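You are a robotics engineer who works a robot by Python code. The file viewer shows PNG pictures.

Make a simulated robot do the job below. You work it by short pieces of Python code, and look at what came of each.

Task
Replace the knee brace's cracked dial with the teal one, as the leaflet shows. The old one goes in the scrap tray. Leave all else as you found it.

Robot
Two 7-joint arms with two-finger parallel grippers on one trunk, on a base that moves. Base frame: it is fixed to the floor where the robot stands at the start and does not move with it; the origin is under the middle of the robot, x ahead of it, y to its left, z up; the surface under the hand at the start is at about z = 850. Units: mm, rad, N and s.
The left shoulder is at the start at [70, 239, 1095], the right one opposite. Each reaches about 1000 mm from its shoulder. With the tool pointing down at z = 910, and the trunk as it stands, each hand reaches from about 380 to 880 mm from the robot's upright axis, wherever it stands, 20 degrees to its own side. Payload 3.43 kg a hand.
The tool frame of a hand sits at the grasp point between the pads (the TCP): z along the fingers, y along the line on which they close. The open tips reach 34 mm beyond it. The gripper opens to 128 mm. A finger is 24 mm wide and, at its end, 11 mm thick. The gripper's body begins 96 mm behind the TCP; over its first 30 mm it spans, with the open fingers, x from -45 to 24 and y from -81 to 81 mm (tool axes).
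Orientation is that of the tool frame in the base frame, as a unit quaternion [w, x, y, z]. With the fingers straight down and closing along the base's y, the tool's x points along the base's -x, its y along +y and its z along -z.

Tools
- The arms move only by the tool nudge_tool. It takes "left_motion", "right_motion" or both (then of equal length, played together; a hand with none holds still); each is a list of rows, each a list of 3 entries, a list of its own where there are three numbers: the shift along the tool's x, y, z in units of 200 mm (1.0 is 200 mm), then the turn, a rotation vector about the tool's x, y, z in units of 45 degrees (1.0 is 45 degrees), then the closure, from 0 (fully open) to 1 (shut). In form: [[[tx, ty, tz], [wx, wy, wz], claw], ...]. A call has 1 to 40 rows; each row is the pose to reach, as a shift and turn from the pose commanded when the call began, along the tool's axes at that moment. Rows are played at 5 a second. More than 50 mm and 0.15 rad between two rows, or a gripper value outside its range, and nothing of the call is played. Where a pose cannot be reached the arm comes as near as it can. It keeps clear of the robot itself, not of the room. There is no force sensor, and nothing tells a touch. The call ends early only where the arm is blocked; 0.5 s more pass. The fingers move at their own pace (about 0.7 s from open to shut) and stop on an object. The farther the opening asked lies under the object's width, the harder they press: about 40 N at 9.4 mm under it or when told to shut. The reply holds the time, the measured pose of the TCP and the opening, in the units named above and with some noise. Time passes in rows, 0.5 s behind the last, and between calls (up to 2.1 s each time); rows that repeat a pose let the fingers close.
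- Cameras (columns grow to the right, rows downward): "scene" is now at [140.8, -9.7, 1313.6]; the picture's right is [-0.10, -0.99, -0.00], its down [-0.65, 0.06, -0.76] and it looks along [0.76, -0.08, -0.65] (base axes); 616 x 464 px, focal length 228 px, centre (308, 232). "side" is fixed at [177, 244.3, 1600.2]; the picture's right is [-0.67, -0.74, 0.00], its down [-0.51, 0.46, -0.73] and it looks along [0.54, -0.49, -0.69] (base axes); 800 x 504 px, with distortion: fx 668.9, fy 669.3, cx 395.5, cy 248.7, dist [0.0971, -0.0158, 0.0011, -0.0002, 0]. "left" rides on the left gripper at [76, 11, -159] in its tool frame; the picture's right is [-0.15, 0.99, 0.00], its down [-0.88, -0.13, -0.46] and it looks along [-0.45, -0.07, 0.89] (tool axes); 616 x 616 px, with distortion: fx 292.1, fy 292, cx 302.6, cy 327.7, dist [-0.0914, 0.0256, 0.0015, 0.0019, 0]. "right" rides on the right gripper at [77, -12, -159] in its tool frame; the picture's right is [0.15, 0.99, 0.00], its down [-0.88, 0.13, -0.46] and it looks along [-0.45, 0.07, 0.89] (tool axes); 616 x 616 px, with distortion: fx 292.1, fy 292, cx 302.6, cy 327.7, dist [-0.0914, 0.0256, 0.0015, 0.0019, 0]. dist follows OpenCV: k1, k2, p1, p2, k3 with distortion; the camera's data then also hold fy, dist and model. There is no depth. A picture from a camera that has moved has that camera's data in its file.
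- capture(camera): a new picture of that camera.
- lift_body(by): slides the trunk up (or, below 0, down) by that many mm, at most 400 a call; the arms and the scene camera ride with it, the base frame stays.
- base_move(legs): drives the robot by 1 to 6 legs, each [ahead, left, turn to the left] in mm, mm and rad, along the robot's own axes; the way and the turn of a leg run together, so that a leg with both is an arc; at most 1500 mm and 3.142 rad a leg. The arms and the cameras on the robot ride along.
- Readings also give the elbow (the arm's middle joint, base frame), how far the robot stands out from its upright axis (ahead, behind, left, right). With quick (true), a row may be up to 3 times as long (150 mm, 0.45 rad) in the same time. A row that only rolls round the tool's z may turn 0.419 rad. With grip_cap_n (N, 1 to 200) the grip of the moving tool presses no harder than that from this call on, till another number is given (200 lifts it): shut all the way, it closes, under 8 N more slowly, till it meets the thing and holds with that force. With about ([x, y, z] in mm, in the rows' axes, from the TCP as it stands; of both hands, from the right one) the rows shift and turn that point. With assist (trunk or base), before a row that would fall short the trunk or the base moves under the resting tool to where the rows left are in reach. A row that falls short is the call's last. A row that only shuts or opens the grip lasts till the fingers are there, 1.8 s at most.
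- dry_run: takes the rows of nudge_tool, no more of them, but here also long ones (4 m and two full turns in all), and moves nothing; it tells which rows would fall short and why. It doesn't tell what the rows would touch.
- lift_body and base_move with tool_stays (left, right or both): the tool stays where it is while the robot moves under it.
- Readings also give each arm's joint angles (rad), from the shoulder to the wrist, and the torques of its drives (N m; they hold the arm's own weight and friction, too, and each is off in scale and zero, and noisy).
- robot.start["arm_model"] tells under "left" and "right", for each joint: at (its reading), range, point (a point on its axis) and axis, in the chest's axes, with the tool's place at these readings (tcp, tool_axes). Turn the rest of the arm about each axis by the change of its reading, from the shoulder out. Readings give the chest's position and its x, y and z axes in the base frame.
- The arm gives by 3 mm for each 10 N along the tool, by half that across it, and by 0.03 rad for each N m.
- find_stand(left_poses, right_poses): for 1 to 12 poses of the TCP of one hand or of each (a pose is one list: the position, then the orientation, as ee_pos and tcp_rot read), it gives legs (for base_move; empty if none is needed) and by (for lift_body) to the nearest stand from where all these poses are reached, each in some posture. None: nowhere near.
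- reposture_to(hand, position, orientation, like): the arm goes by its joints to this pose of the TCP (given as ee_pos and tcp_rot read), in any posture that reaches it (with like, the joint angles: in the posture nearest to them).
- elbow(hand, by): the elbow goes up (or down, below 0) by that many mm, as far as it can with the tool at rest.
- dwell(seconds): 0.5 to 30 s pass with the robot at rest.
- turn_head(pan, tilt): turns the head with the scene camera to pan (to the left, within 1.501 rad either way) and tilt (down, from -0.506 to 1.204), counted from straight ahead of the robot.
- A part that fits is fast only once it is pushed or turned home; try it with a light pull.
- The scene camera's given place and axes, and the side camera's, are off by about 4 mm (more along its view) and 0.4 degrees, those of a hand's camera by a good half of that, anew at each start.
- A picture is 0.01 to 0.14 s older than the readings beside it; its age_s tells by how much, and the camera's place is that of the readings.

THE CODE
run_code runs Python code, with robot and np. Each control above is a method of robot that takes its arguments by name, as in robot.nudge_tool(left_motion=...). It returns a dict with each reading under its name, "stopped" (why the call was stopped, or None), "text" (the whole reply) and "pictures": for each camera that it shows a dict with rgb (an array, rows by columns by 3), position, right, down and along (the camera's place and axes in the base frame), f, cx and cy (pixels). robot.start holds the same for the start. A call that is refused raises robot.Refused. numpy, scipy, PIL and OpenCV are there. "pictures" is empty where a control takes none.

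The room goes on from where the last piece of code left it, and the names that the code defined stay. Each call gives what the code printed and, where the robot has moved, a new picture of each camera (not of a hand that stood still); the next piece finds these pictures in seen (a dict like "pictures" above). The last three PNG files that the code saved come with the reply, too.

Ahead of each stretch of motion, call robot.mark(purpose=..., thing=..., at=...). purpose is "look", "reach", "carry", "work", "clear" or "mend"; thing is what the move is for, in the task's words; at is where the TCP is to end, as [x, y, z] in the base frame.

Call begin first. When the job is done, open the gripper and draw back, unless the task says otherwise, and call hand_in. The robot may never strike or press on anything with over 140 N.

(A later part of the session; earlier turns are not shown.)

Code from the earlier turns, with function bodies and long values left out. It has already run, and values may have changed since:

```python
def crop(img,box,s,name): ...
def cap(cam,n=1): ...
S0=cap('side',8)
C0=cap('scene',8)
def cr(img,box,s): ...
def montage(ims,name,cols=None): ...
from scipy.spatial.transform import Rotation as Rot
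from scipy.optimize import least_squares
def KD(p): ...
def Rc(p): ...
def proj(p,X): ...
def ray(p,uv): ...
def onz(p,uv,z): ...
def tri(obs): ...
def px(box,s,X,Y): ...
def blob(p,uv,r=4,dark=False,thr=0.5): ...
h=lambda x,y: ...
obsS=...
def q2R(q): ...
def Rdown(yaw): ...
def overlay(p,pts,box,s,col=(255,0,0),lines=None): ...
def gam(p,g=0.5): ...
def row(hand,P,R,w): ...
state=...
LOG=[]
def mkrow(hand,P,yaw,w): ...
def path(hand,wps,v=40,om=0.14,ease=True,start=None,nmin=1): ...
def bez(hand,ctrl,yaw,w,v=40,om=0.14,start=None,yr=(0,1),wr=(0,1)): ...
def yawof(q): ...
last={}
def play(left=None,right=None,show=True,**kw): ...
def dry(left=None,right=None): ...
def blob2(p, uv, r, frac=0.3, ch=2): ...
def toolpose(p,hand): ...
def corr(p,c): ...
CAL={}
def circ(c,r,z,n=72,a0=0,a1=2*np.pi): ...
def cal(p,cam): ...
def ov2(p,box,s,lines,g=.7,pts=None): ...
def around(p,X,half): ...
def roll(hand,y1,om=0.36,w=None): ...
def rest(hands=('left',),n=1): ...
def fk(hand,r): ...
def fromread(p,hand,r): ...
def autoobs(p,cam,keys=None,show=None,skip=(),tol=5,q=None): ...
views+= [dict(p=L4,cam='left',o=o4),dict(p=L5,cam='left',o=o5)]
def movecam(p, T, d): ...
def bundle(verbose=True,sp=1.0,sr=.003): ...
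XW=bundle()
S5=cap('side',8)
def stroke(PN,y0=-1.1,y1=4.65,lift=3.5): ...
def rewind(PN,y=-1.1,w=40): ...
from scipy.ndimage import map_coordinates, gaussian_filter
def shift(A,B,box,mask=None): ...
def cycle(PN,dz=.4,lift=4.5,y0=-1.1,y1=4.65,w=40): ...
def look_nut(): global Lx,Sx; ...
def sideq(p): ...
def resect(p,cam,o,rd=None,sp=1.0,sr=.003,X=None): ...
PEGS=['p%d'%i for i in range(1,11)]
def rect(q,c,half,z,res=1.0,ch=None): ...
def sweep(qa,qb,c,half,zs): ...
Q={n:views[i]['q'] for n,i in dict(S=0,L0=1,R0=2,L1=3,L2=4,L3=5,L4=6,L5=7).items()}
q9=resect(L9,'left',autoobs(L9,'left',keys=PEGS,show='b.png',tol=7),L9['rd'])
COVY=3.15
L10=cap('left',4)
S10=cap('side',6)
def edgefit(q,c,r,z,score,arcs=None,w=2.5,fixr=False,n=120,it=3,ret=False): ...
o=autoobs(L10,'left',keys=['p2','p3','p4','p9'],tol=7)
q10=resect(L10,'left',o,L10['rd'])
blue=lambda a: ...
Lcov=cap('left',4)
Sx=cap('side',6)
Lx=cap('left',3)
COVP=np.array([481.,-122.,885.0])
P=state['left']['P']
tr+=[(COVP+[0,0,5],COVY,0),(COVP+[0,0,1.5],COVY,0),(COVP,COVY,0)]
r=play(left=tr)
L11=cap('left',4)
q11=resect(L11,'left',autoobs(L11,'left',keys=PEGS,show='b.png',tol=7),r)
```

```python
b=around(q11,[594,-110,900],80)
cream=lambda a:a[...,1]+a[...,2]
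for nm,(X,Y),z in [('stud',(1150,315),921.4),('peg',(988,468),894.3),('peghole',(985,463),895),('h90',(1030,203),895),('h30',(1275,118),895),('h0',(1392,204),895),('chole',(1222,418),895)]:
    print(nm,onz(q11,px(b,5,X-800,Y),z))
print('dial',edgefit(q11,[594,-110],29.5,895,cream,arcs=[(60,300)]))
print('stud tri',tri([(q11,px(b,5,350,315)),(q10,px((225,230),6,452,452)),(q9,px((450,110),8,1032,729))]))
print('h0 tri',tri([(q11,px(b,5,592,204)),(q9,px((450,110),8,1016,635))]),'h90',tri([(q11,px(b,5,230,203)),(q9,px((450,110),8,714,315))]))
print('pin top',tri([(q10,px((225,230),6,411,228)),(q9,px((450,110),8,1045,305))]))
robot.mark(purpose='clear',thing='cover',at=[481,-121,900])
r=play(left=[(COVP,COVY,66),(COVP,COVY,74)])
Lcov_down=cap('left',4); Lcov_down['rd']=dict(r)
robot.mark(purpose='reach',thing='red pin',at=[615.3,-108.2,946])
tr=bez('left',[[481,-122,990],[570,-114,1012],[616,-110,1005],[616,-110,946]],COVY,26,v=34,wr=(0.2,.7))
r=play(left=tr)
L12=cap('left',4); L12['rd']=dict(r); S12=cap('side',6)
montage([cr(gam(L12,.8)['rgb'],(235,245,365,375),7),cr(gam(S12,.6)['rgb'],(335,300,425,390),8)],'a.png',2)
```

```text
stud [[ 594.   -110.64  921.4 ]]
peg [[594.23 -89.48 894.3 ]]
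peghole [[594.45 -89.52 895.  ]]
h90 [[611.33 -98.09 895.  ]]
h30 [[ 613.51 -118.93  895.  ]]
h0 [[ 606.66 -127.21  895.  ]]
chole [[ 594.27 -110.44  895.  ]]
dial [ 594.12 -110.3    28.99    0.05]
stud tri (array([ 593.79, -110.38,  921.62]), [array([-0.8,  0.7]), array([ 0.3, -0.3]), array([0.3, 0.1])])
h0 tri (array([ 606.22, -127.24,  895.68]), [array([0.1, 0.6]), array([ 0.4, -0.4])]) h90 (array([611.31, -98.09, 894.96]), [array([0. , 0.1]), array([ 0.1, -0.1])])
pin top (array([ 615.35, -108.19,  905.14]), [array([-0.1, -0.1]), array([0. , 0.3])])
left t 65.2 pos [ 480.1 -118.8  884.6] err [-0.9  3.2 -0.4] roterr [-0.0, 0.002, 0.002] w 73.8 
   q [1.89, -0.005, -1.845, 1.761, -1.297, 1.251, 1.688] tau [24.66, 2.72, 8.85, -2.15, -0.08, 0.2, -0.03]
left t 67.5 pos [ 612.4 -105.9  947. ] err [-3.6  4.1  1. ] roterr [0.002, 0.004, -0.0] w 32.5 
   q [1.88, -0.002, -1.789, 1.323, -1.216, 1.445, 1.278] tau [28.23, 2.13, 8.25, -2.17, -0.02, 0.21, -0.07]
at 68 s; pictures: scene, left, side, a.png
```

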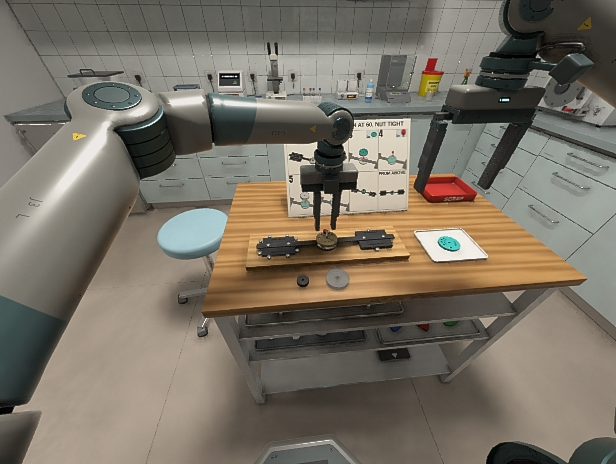

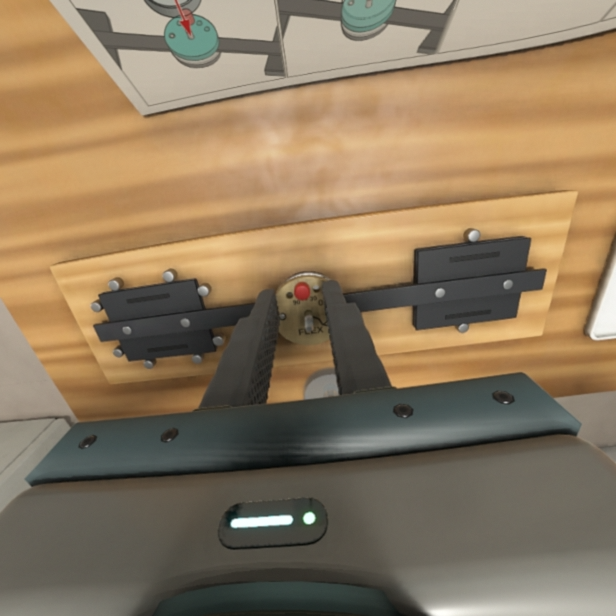

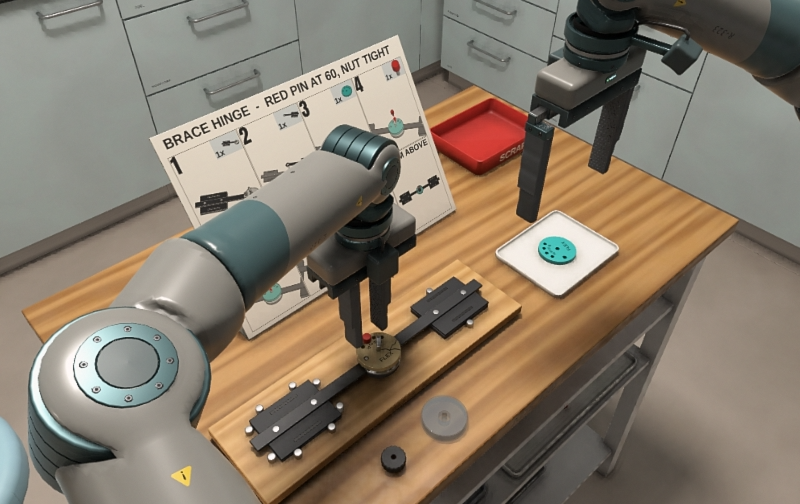

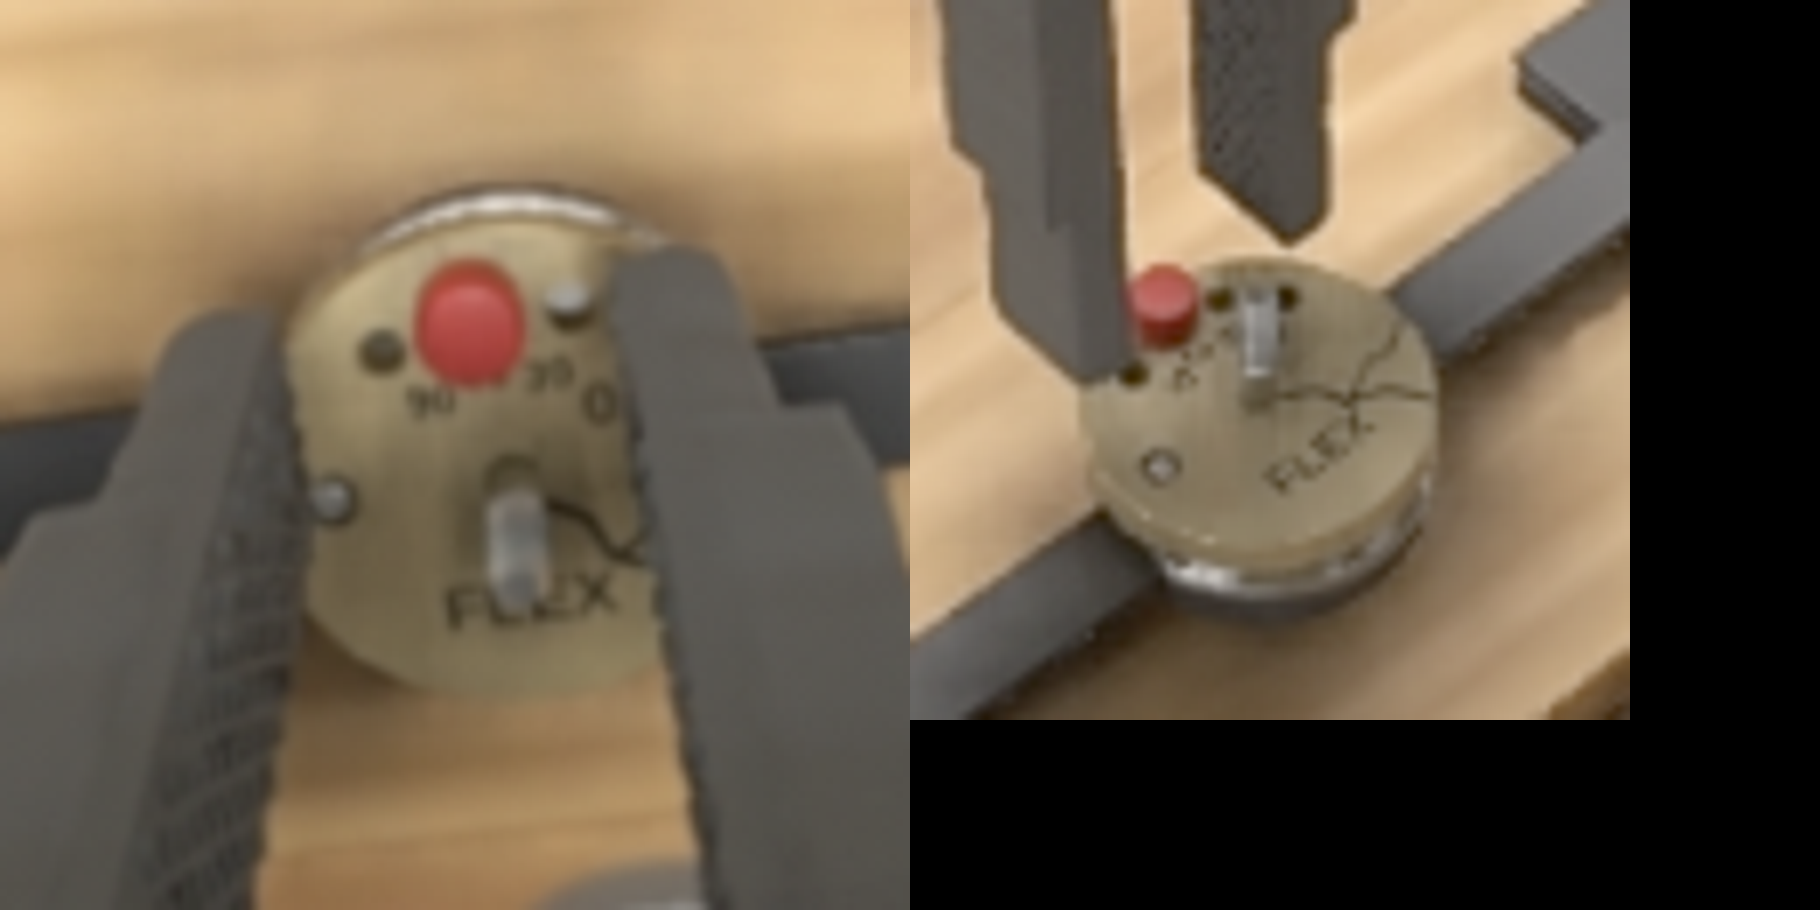

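```python
def edgepts(q,A,B,nrm,G,step=6,w=2.5,minq=3.):
    """strongest bright->dark step outward along a straight 3-D edge; returns 3-D param points and pixel positions"""
    A,B=np.array(A,float),np.array(B,float); n=int(np.linalg.norm(B-A)/step); out=[]
    for t in np.linspace(.03,.97,n):
        P=A+(B-A)*t
        if (P-q['position'])@q['along']<40: continue
        u0,u1,u2=proj(q,[P,P+(B-A)/np.linalg.norm(B-A),P+nrm])
        if not(8<u0[0]<G.shape[1]-8 and 8<u0[1]<G.shape[0]-8): continue
        tg=(u1-u0)/np.linalg.norm(u1-u0); nn=np.array([-tg[1],tg[0]]); nn*=np.sign(nn@(u2-u0))
        ds=np.arange(-w-1,w+1.01,.1); g=sum(map_coordinates(G,[u0[1]+ds*nn[1]+k*tg[1],u0[0]+ds*nn[0]+k*tg[0]],order=3,prefilter=False) for k in(-2,0,2))/3
        d=-np.gradient(g)*10; i=np.argmax(d[10:-10])+10
        if d[i]>minq and 10<i<len(ds)-11 and g[:10].mean()>95: out.append((P,u0+ds[i]*nn,nn))
    return out
from scipy.ndimage import spline_filter
BRD=np.array([[658.8,109.0],[656.7,-329.0],[529.2,-328.0],[531.3,110.0]]); ZB=869.5
def boardobs(q,w=2.5):
    G=spline_filter(gaussian_filter(q['rgb'].astype(float)[...,:2].mean(2),.5)); out=[]
    for i in range(4):
        A,B=np.r_[BRD[i],ZB],np.r_[BRD[(i+1)%4],ZB]; d=(B-A)/np.linalg.norm(B-A); nrm=np.array([-d[1],d[0],0])
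        out+=[(i,)+e for e in edgepts(q,A,B,nrm,G,w=w)]
    return out
# board edges as the calibrated views see them
for nm,q in list(Q.items())+[('L10',q10),('L11',q11),('L9',q9)]:
    E=boardobs(q); s=''
    for i in range(4):
        U=[e for e in E if e[0]==i]
        if len(U)>5:
            W=onz(q,[e[2] for e in U],ZB); P=np.array([e[1] for e in U]); d=(W-P)[:,i%2]; s+='  e%d n%d %.2f(%.2f)'%(i,len(U),np.median(d),1.48*np.median(abs(d-np.median(d))))
    print(nm,s)
T,R=toolpose(L12,'left'); q=cal(L12,'left'); print(T, onz(q,px((235,245),7,470,333),905))
```

```text
S   e0 n73 1.45(0.35)  e1 n21 -0.57(0.29)  e2 n72 0.14(0.21)  e3 n19 0.11(0.17)
L0   e0 n59 1.35(0.27)  e1 n14 -0.19(0.28)  e2 n70 0.00(0.18)  e3 n21 -0.38(0.20)
R0   e0 n51 1.27(0.47)  e1 n21 0.31(0.21)  e2 n73 0.15(0.22)  e3 n20 -2.57(0.34)
L1   e0 n57 1.17(0.24)  e2 n37 0.29(0.20)
L2   e0 n46 1.30(0.28)  e2 n34 0.58(0.52)
L3   e0 n49 1.19(0.56)  e1 n13 0.83(0.42)  e2 n55 0.37(0.44)
L4   e0 n53 1.37(0.18)  e1 n21 0.00(0.42)  e2 n35 0.88(0.06)  e3 n18 -1.07(0.14)
L5   e0 n37 1.46(0.16)  e2 n27 0.93(0.15)
L10   e0 n73 1.31(0.20)  e1 n21 -0.09(0.17)  e2 n41 0.32(0.16)  e3 n21 -0.34(0.18)
L11   e2 n65 0.56(0.16)
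L9   e2 n66 0.38(0.27)  e3 n8 -0.90(0.14)
[ 613.99 -107.08  948.31] [[ 616.43 -108.43  905.  ]]
at 68 s; pictures: none, as the robot has not moved
```

```python
BRD=BRD+np.array([[1.3,-.5],[1.3,0],[.4,0],[.4,-.5]])
def resect2(p,cam,rd=None,pegs=PEGS,extra=None,sp=1.2,sr=.003,quiet=False):
    T,R=toolpose(p,cam); d=np.zeros(6)
    if rd is not None: d[:3]=(np.array(rd[cam+'_ee_pos'])-T)/2
    for it,w in enumerate((4,2)):
        q=corr(movecam(p,T,d),CAL[cam]); E=boardobs(q,w)
        o=autoobs(p,cam,keys=pegs,tol=5 if it==0 else 1.5,q=q) if pegs else {}
        W=np.array([XW[k] for k in o]+[e[0] for e in (extra or [])]).reshape(-1,3); U=np.array(list(o.values())+[e[1] for e in (extra or [])]).reshape(-1,2)
        sg=np.array([.6]*len(o)+[.25]*len(extra or []))
        EP=np.array([e[1] for e in E]); EU=np.array([e[2] for e in E]); EN=np.array([e[3] for e in E])
        def f(x):
            d=x*[1,1,1,.001,.001,.001]; q=corr(movecam(p,T,d),CAL[cam]); out=[((proj(q,EP)-EU)*EN).sum(1)/.8,d/np.array([sp]*3+[sr]*3)]
            if len(W): out.append(((proj(q,W)-U)/sg[:,None]).ravel())
            if rd is not None: out+=[(T+d[:3]-rd[cam+'_ee_pos'])/sp,(Rot.from_rotvec(d[3:])*R*q2R(rd[cam+'_tcp_rot']).inv()).as_rotvec()/sr]
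            return np.concatenate(out)
        s=least_squares(f,d/[1,1,1,.001,.001,.001],loss='soft_l1',f_scale=.7); d=s.x*[1,1,1,.001,.001,.001]
    q=corr(movecam(p,T,d),CAL[cam]); q['T']=T+d[:3]; q['R']=Rot.from_rotvec(d[3:])*R
    if not quiet: print('resect',len(E),len(o),'med',np.median(abs(s.fun[:len(E)]*.8)).round(2),'TCP',q['T'],'cam',T,'read',None if rd is None else rd[cam+'_ee_pos'],'yaw %.4f'%yawof(np.roll(q['R'].as_quat(),1)),'axis',(q['R'].apply([0,0,1])[:2]*1000).round(1))
    return q
q10=resect2(L10,'left',L10['rd']); qcov=resect2(Lcov,'left',Lcov['rd']); q12=resect2(L12,'left',None)
redness=lambda a:a[...,0]-a[...,1]
print('pin',edgefit(q12,[615.3,-108.2],5.5,905,redness,arcs=[(80,280)],w=1.5,n=60), 'stud',onz(q12,px((235,245),7,521,590),921.5),'h90',onz(q12,px((235,245),7,382,352),895),'peg',onz(q12,px((235,245),7,331,499),894.5))
```

```text
resect 156 6 med 0.13 TCP [ 593.42 -110.41  946.51] cam [ 593.74 -109.85  946.46] read [593.8, -110.3, 945.5] yaw -3.1332 axis [-1.8  5.2]
resect 158 6 med 0.13 TCP [ 593.74 -110.46  931.18] cam [ 593.52 -110.49  931.08] read [594.3, -109.8, 930.2] yaw -3.1337 axis [0.  2.7]
resect 168 7 med 0.11 TCP [ 612.78 -106.96  947.78] cam [ 613.99 -107.08  948.31] read None yaw -3.1344 axis [-0.4  4.1]
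pin [ 615.42 -108.21    5.71    0.04] stud [[ 593.58 -110.38  921.5 ]] h90 [[611.08 -97.84 895.  ]] peg [[594.23 -89.23 894.5 ]]
at 68 s; pictures: none, as the robot has not moved
```

```python
robot.mark(purpose='reach',thing='red pin',at=[615.4,-108.2,931])
P=np.array([617.3,-110.4,930.2])
r=play(left=[(P+[0,0,10],COVY,22),(P+[0,0,3],COVY,20),(P,COVY,20)])
L13=cap('left',4); L13['rd']=dict(r); q13=resect2(L13,'left',r)
```

```text
left t 68.9 pos [ 617. -107.  930.] err [-0.3  3.4 -0.2] roterr [0.004, -0.002, 0.002] w 21.4 
   q [1.857, -0.009, -1.803, 1.323, -1.237, 1.424, 1.281] tau [27.87, 2.69, 8.36, -2.63, -0.2, 0.15, -0.06]
resect 161 6 med 0.18 TCP [ 615.32 -107.89  930.3 ] cam [ 616.61 -108.23  931.5 ] read [617.0, -107.0, 930.0] yaw -3.1345 axis [3.9 6.3]
at 69 s; pictures: scene, left, side
```

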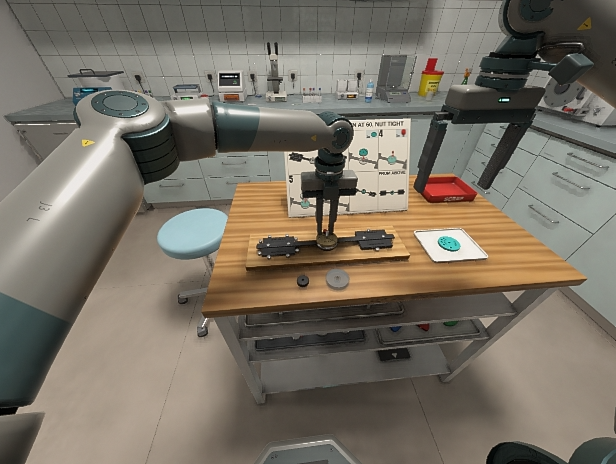

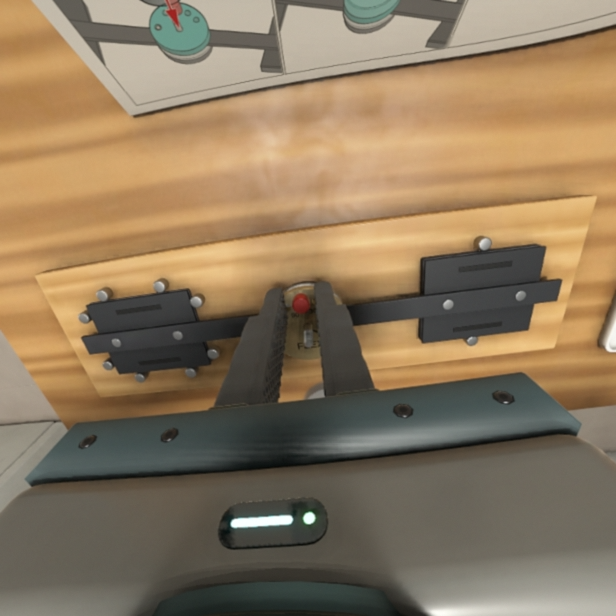

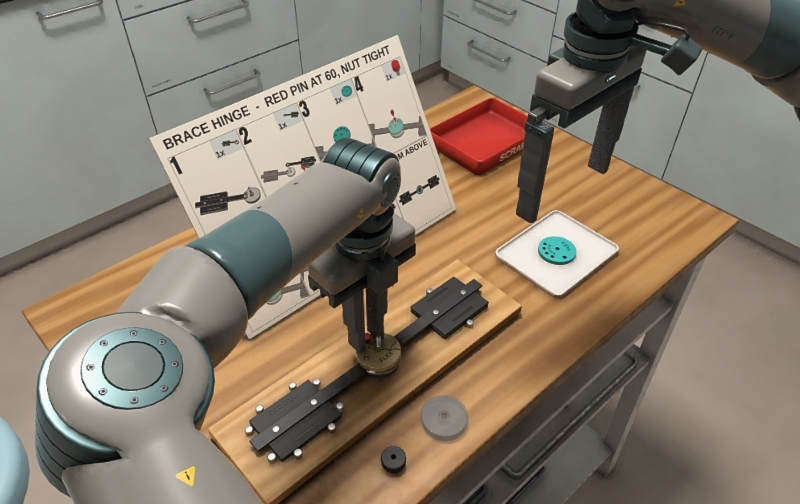

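```python
robot.mark(purpose='work',thing='red pin',at=[615.4,-108.2,937])
r=play(left=[(P,COVY,0)],grip_cap_n=30)
Lpin=cap('left',4); Lpin['rd']=dict(r); qpin=resect2(Lpin,'left',r); Spin=cap('side',6)
r=play(left=[(P+[0,0,z],COVY,0) for z in (2,4.5,7)])
Sx=cap('side',6); Lx=cap('left',4); qx=resect2(Lx,'left',r)
print({k:np.round(blob2(Sx,obsS[k],4.5,.4)-blob2(S0,obsS[k],4.5,.4),1).tolist() for k in ['r1','r2','r4']})
montage([cr(gam(p,.6)['rgb'],(335,305,425,395),7) for p in (Spin,Sx)]+[cr(gam(p,.6)['rgb'],(255,270,345,360),7) for p in (Lpin,Lx)],'a.png',2)
```

```text
left t 69.9 pos [ 617.5 -107.   930.5] err [0.2 3.4 0.3] roterr [0.002, 0.002, -0.002] w 10.8 
   q [1.855, -0.007, -1.801, 1.319, -1.236, 1.426, 1.278] tau [28.33, 1.76, 8.32, -2.42, -0.11, 0.2, -0.17]
resect 163 6 med 0.12 TCP [ 615.74 -107.74  930.76] cam [ 616.59 -108.26  931.33] read [617.5, -107.0, 930.5] yaw -3.1345 axis [1.5 4.5]
left t 71.0 pos [ 616.2 -107.5  936.7] err [-1.1  2.9 -0.5] roterr [0.004, 0.002, -0.002] w 10.8 
   q [1.862, -0.009, -1.798, 1.318, -1.23, 1.433, 1.278] tau [28.7, 3.69, 9.24, -1.51, 0.08, 0.28, -0.1]
resect 162 5 med 0.15 TCP [ 615.01 -108.21  936.13] cam [ 616.32 -108.26  936.13] read [616.2, -107.5, 936.7] yaw -3.1346 axis [1.8 5.5]
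{'r1': [0.4, -0.1], 'r2': [0.5, 0.2], 'r4': [0.1, -0.1]}
at 71 s; pictures: scene, left, side, a.png
```

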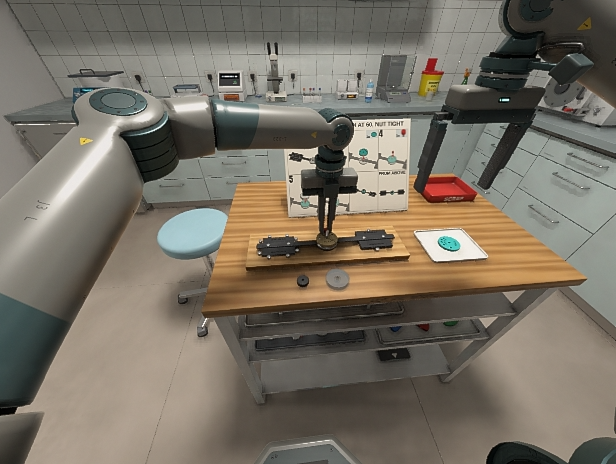

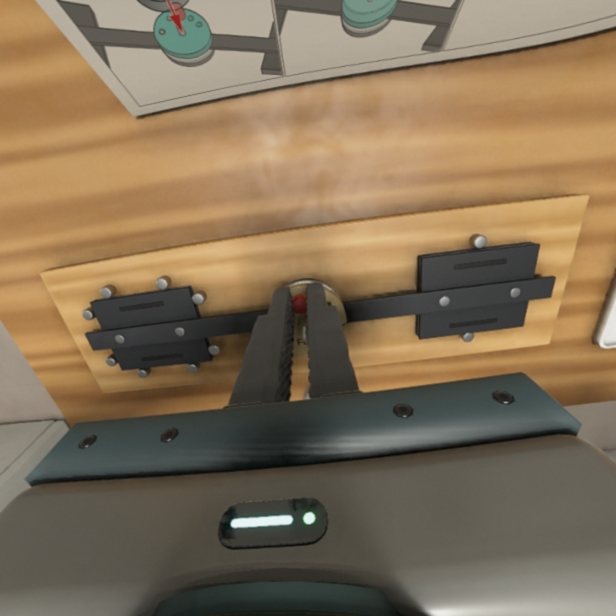

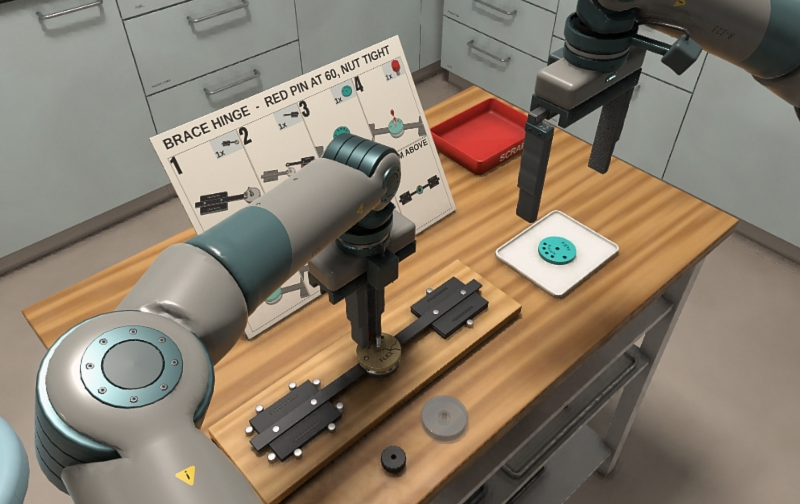

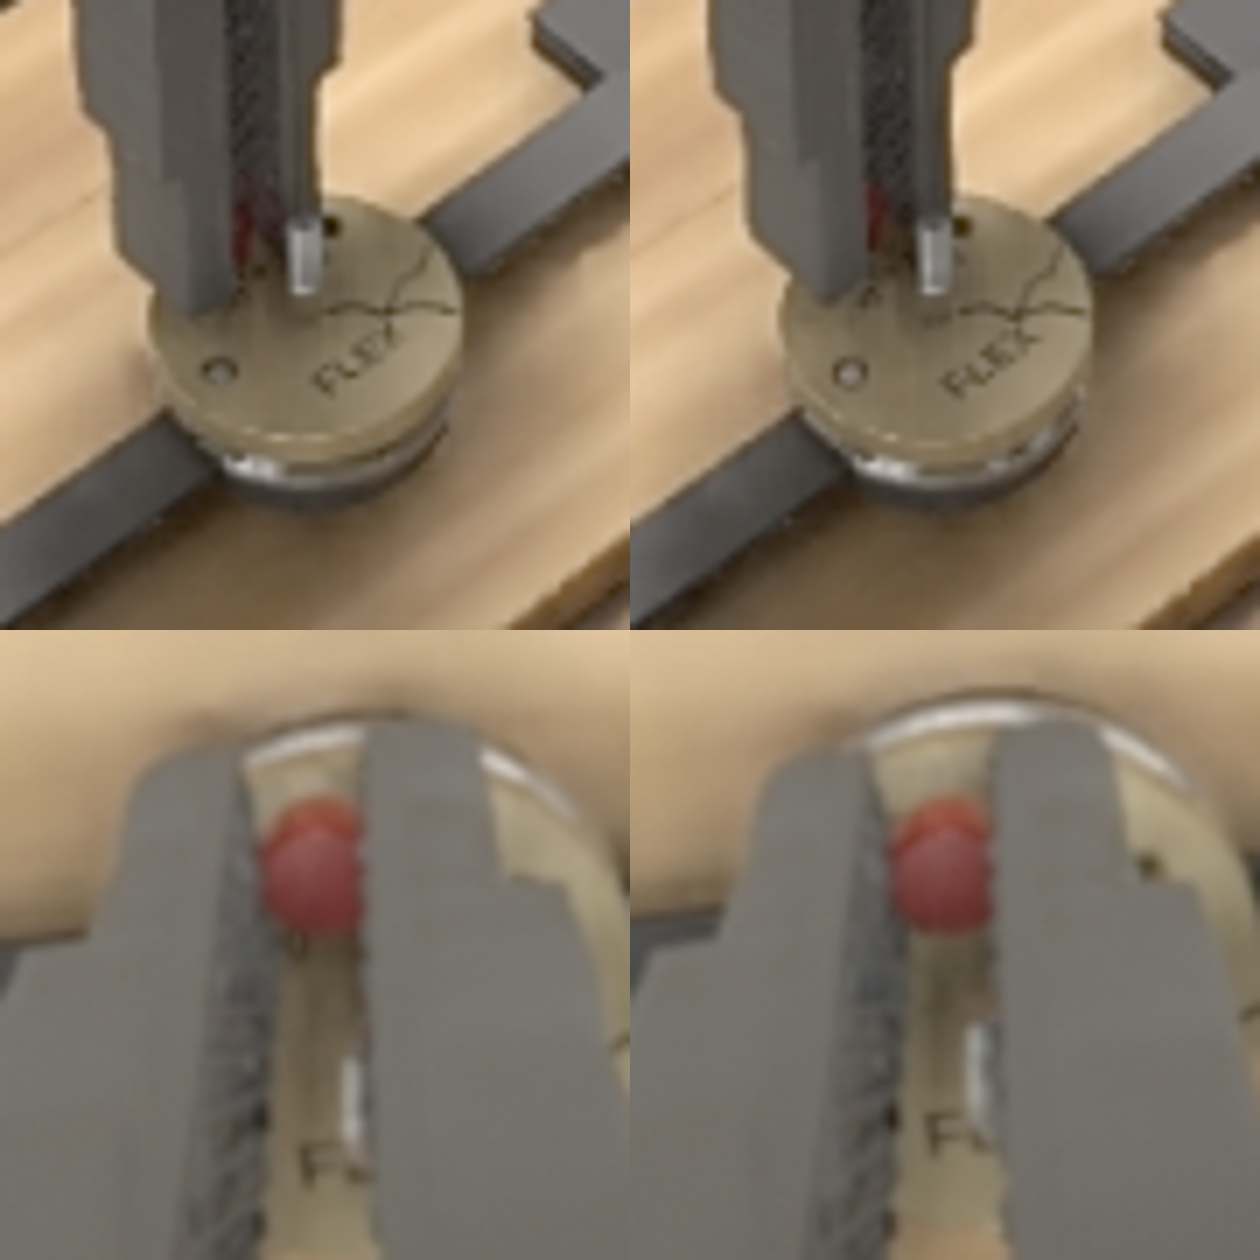

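```python
Lpin_mid=Lx; qpin_mid=qx
Sq=views[0]['q']
montage([cr(gam(S5,.8)['rgb'],(420,85,560,190),8)],'a.png')
montage([cr(gam(C0,.8)['rgb'],(405,165,490,210),12)],'b.png')
print(onz(Sq,[h(957,349),h(878,302)],850))
for z in (875,880,885): print(z,onz(Sq,[h(955,320),h(862,257),h(979,196)],z), onz(C0,[px((190,100),4,1147,373),px((190,100),4,1066,308)],z))
print(onz(C0,[px((190,100),4,955,410),px((190,100),4,1133,403)],850))
```

```text
[[ 799.73 -533.08  850.  ]
 [ 900.73 -531.83  850.  ]]
875 [[ 809.4  -537.74  875.  ]
 [ 939.26 -546.94  875.  ]
 [ 937.34 -711.84  875.  ]] [[ 814.84 -705.91  875.  ]
 [ 945.89 -708.24  875.  ]]
880 [[ 805.01 -532.36  880.  ]
 [ 933.98 -541.49  880.  ]
 [ 932.07 -705.26  880.  ]] [[ 807.16 -697.97  880.  ]
 [ 936.71 -700.27  880.  ]]
885 [[ 800.62 -526.98  885.  ]
 [ 928.69 -536.05  885.  ]
 [ 926.8  -698.67  885.  ]] [[ 799.47 -690.04  885.  ]
 [ 927.54 -692.31  885.  ]]
[[ 808.8  -524.75  850.  ]
 [ 803.51 -696.72  850.  ]]
at 71 s; pictures: a.png, b.png
```

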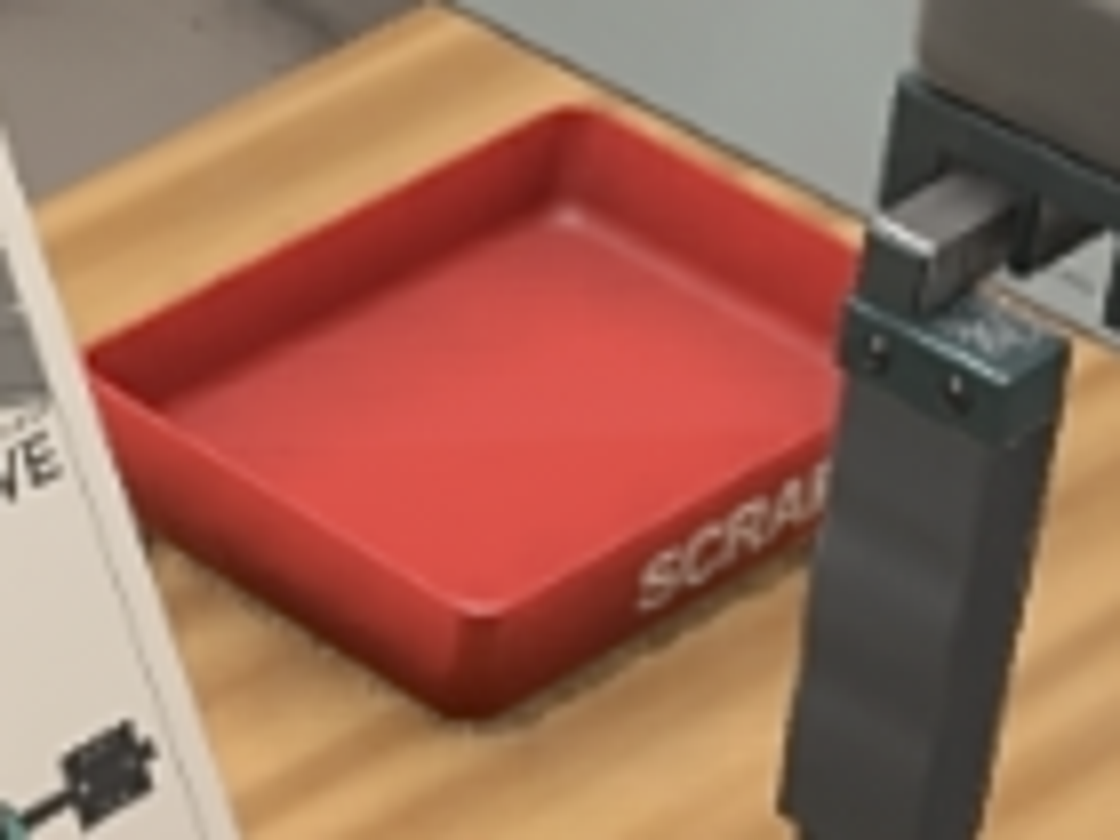

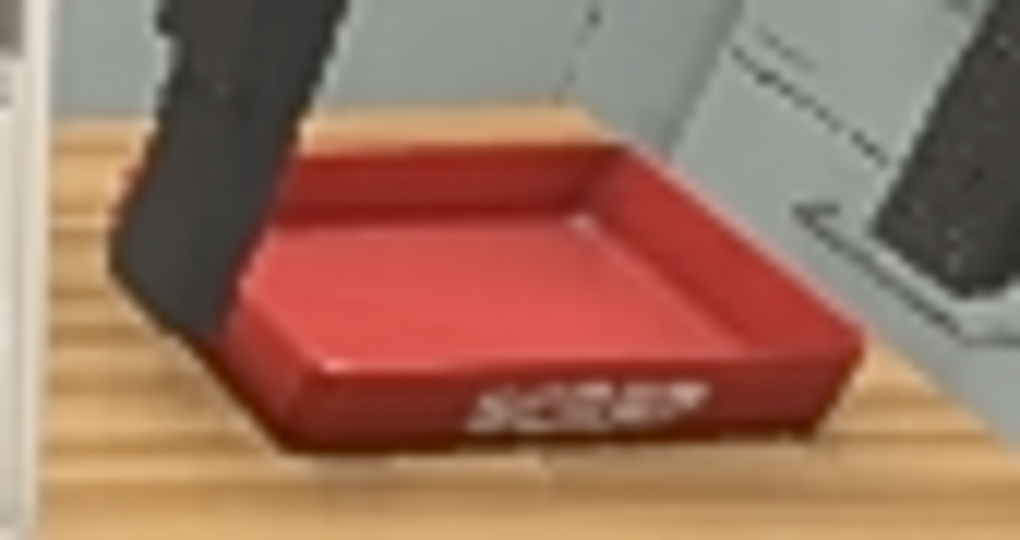

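```python
def Rtool(yaw,tilt=0.): return Rdown(yaw)*Rot.from_rotvec([0,-tilt,0])
for s in state.values(): s.setdefault('tilt',0.)
def mkrow(hand,P,yaw,w,tilt=0.):
    s=state[hand]; R0_=Rtool(s['yaw'],s.get('tilt',0.))
    rv=[0.,0.,float(-(yaw-s['yaw']))] if tilt==0 and s.get('tilt',0.)==0 else (R0_.inv()*Rtool(yaw,tilt)).as_rotvec().tolist()
    return [(R0_.inv().apply(np.array(P,float)-s['P'])/200).tolist(),[x/(np.pi/4) for x in rv],float(np.clip(1-w/128,0,1))]
def play(left=None,right=None,show=True,**kw):
    n=max(len(left or []),len(right or [])); args={}
    for hand,tr in(('left',left),('right',right)):
        if tr:
            tr=list(tr)+[tr[-1]]*(n-len(tr)); args[hand+'_motion']=[mkrow(hand,*t) for t in tr]
    r=robot.nudge_tool(**args,**kw)
    for hand,tr in(('left',left),('right',right)):
        if tr:
            t=tr[-1]; state[hand]=dict(P=np.array(t[0],float),yaw=float(t[1]),w=float(t[2]),tilt=float(t[3]) if len(t)>3 else 0.)
            if show:
                e=np.array(r[hand+'_ee_pos']); R=q2R(r[hand+'_tcp_rot'])
                print(hand,'t',r['time_s'],'pos',e,'err',e-state[hand]['P'],'roterr',np.round((R*Rtool(state[hand]['yaw'],state[hand]['tilt']).inv()).as_rotvec(),3).tolist(),'w',r[hand+'_width'],'\n   q',r[hand+'_joint angles'],'tau',r[hand+'_joint torques'])
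    if r['stopped']: print('STOPPED',r['stopped'],r['text'])
    last.update(r); LOG.append({k:v for k,v in r.items() if k!='pictures'})
    return r
import copy
Lsave=copy.deepcopy(state['left'])
for tl in (20,25,30):
    t=np.radians(tl); Rr=Rtool(-.43,t); Pd=np.array([848,-590,856+29*np.sin(t)])-Rr.apply([0,0,31])
    print(tl,Pd); dry(right=[([620,-480,1000],-.6,58),(Pd+[-20,10,60],-.43,58,t),(Pd,-.43,58,t),([573,-468,960],-.34,76),([573,-468,891],-.34,76)])
dry(left=[([615,0,985],COVY,0),([600,160,985],COVY,0),([600,160,985],COVY,0),([600,160,985],COVY,0)],right=[([512,-341,1116],0,128),([560,-250,1050],-.8,76),([594,-110,960],-1.57,76),([594,-110,922],-1.57,76)])
```

```text
20 [ 838.36 -585.58  895.05]
5 every row is in reach
25 [ 836.09 -584.54  896.35]
5 every row is in reach
30 [ 833.91 -583.54  897.35]
5 every row is in reach
4 every row is in reach
at 71 s; pictures: scene, side
```

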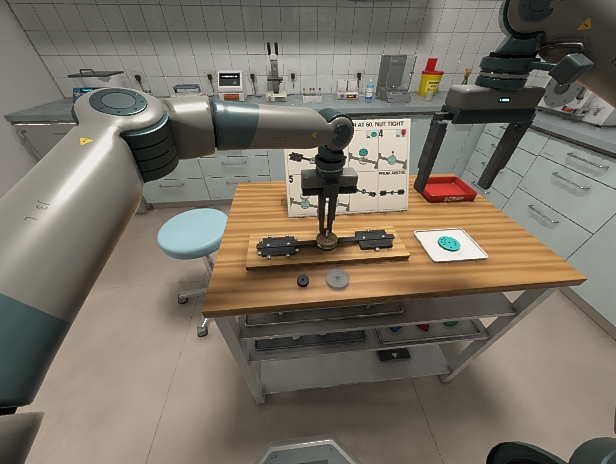

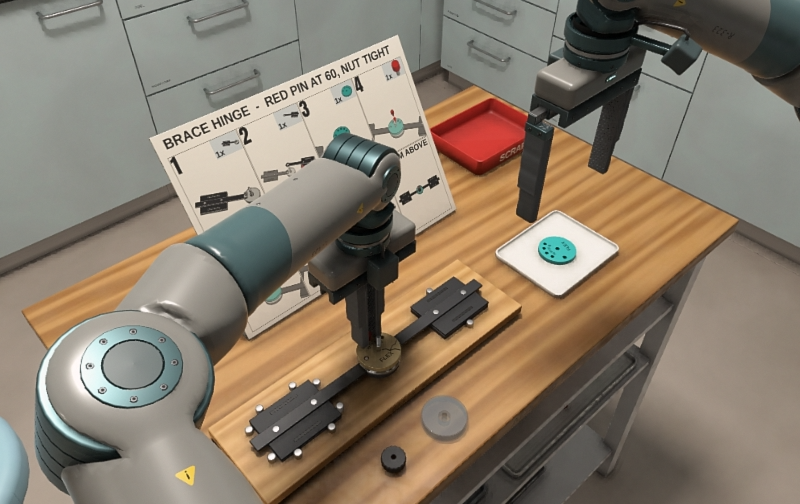

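```python
P=state['left']['P']
tl=[(P+[0,0,z],COVY,0) for z in (5,12)]
tl+=bez('left',[P+[0,0,50],[615,0,985],[605,150,975]],COVY,0,v=40,start=tl[-1])
DY=-1.571
tr=bez('right',[[520,-300,1090],[594,-130,1060],[594,-110.3,1020],[594,-110.3,962]],DY,76,v=40,om=.14,yr=(0,.92))
for i in range(len(tr)): print(i,tl[min(i,len(tl)-1)][0],tr[i][0],round(tr[i][1],2))
dry(left=tl,right=tr)
robot.mark(purpose='reach',thing='cracked dial',at=[594,-110.3,962])
r=play(left=tl,right=tr)
R1=cap('right',6); R1['rd']=dict(r); S14=cap('side',8); L14=cap('left',3)
qr1=resect2(R1,'right',r)
montage([cr(gam(R1,.8)['rgb'],(235,220,365,350),6),cr(gam(S14,.6)['rgb'],(335,305,425,395),8)],'a.png',2)
```

```text
0 [ 617.3 -110.4  942.2] [ 515.07 -330.29 1110.78] -0.07
1 [ 617.3 -110.4  949.2] [ 522.26 -307.97 1101.94] -0.21
2 [ 617.07 -100.99  965.38] [ 530.29 -285.51 1094.23] -0.35
3 [615.93 -64.13 977.25] [ 538.63 -263.07 1086.8 ] -0.48
4 [614.45 -25.28 980.68] [ 547.1  -240.72 1079.26] -0.62
5 [612.73  13.72 981.22] [ 555.58 -218.51 1071.29] -0.76
6 [610.79  52.7  980.3 ] [ 563.96 -196.55 1062.58] -0.9
7 [608.64  91.65 978.54] [ 572.1  -175.01 1052.68] -1.04
8 [606.27 130.56 976.26] [ 579.78 -154.27 1040.92] -1.17
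9 [605. 150. 975.] [ 586.56 -135.2  1026.19] -1.31
10 [605. 150. 975.] [ 591.55 -119.98 1007.03] -1.45
11 [605. 150. 975.] [ 593.81 -111.56  981.67] -1.57
12 [605. 150. 975.] [ 594.  -110.3  962. ] -1.57
13 every row is in reach
left t 74.9 pos [603.8 151.2 976.5] err [-1.2  1.2  1.5] roterr [0.004, 0.002, -0.002] w 10.8 
   q [1.97, 0.557, -1.827, 1.733, -1.248, 1.484, 1.127] tau [25.44, -2.66, 9.54, -2.0, -0.11, 0.11, -0.08]
right t 74.9 pos [ 591.4 -109.   963.1] err [-2.6  1.3  1.1] roterr [-0.004, 0.004, 0.006] w 75.9 
   q [1.944, 0.487, -1.808, 1.752, -1.257, 1.464, -0.368] tau [25.82, 0.7, 9.55, -1.15, 0.12, 0.1, -0.18]
resect 87 7 med 0.11 TCP [ 592.01 -110.06  966.27] cam [ 592.28 -108.33  964.77] read [591.4, -109.0, 963.1] yaw -1.5660 axis [-4.9 -3.6]
at 75 s; pictures: scene, right, left, side, a.png
```

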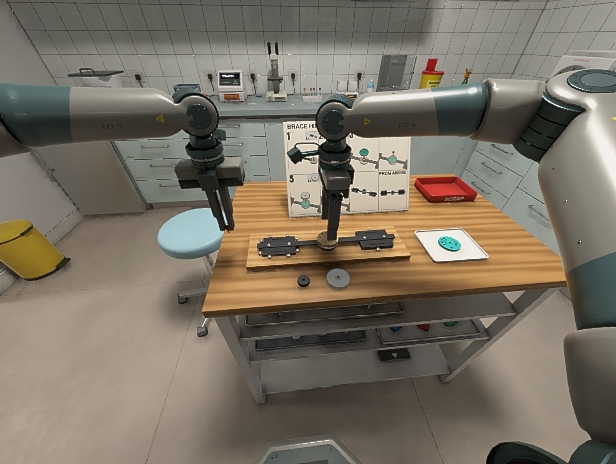

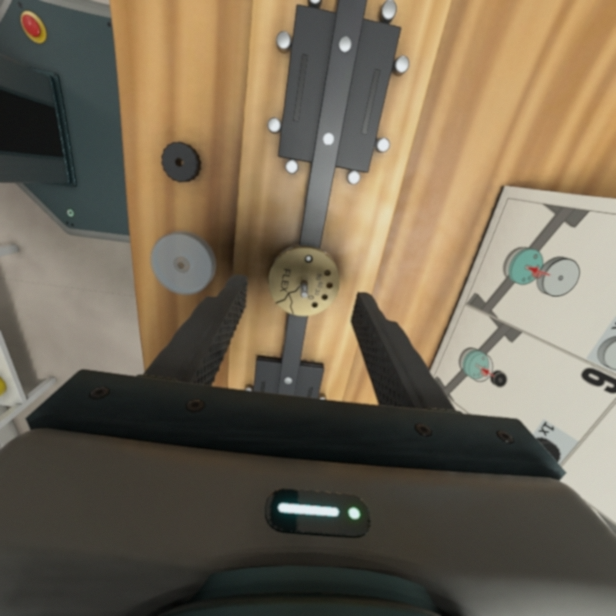

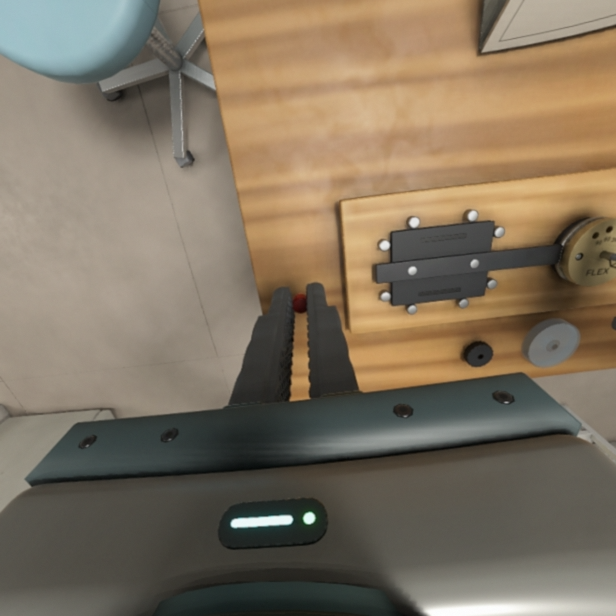

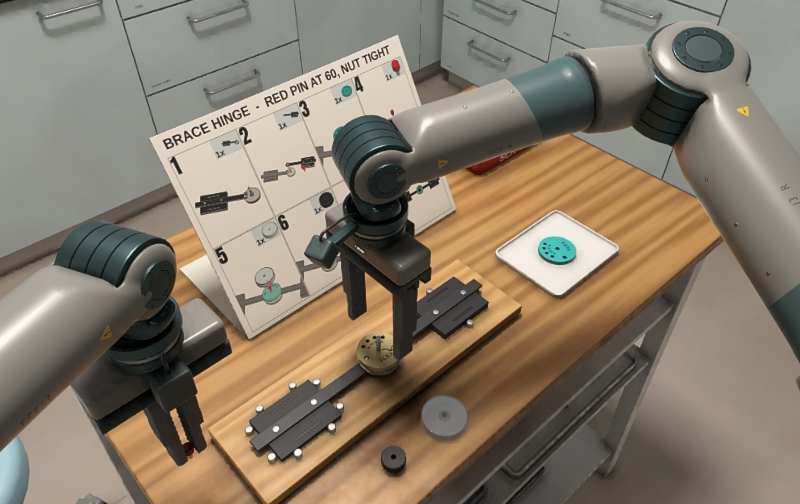

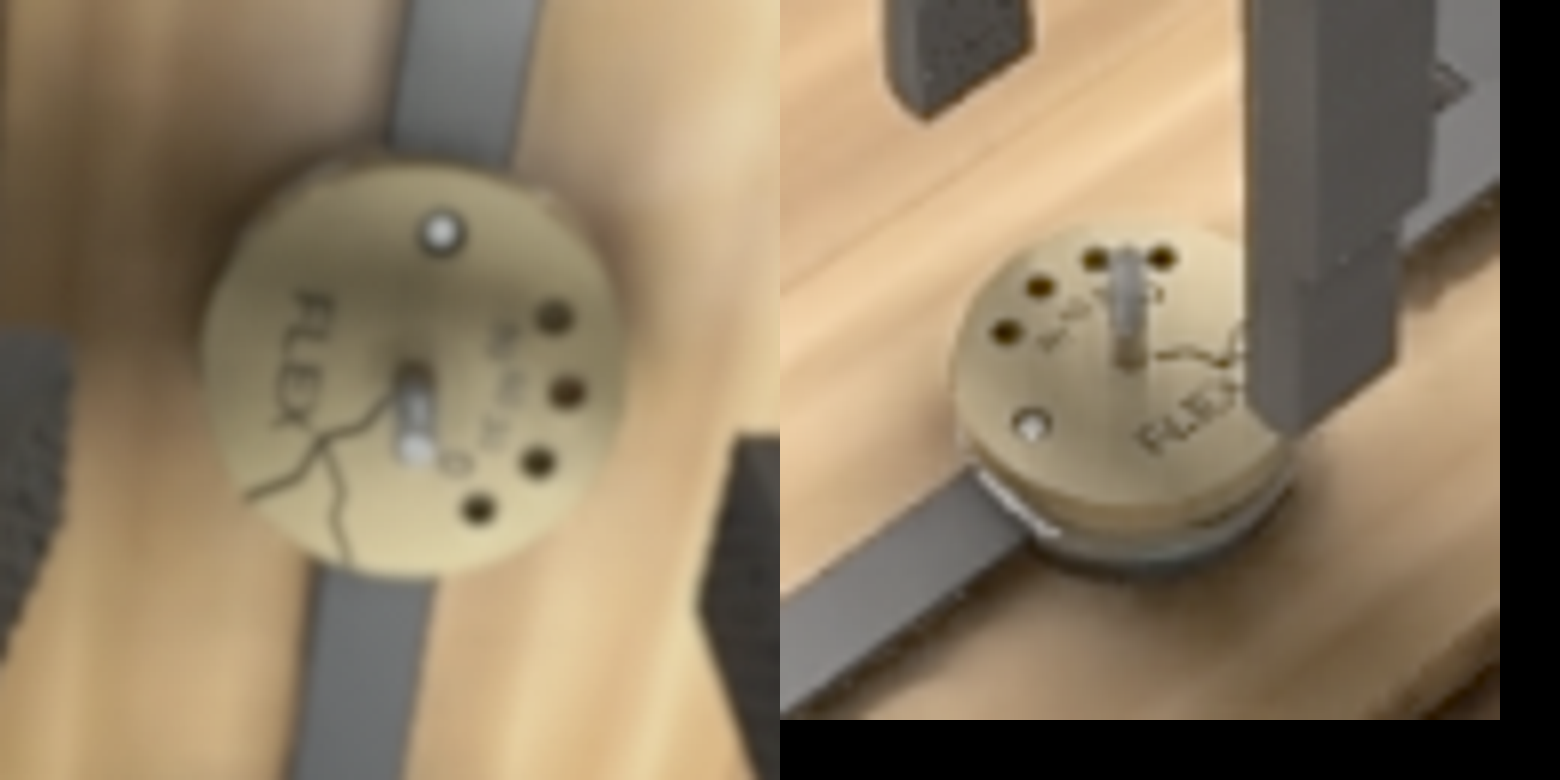

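```python
montage([cr(gam(R1,.5)['rgb'],(215,262,275,332),11),cr(gam(R1,.5)['rgb'],(335,275,395,345),11)],'a.png')
s14=sideq(S14); Tl=np.array(last['left_ee_pos'])
montage([ov2(s14,(165,425,215,475),14,[],.6,pts=[Tl-[0,0,z] for z in (25.7,35.7,40.7,45.7,50.7)]),cr(gam(L14,.6)['rgb'],(545,205,616,295),8)],'b.png')
Hh=np.array([594.1,-110.3])
ls=[circ(Hh,29,895),circ(Hh,29,889),circ(Hh,29,883),circ(Hh,29,880),circ(Hh,29,874)]
montage([ov2(sideq(S12),(350,328,410,386),12,ls,.6),ov2(q9,(455,140,535,260),8,ls,.7)],'c.png')
```

```text
at 75 s; pictures: a.png, b.png, c.png
```

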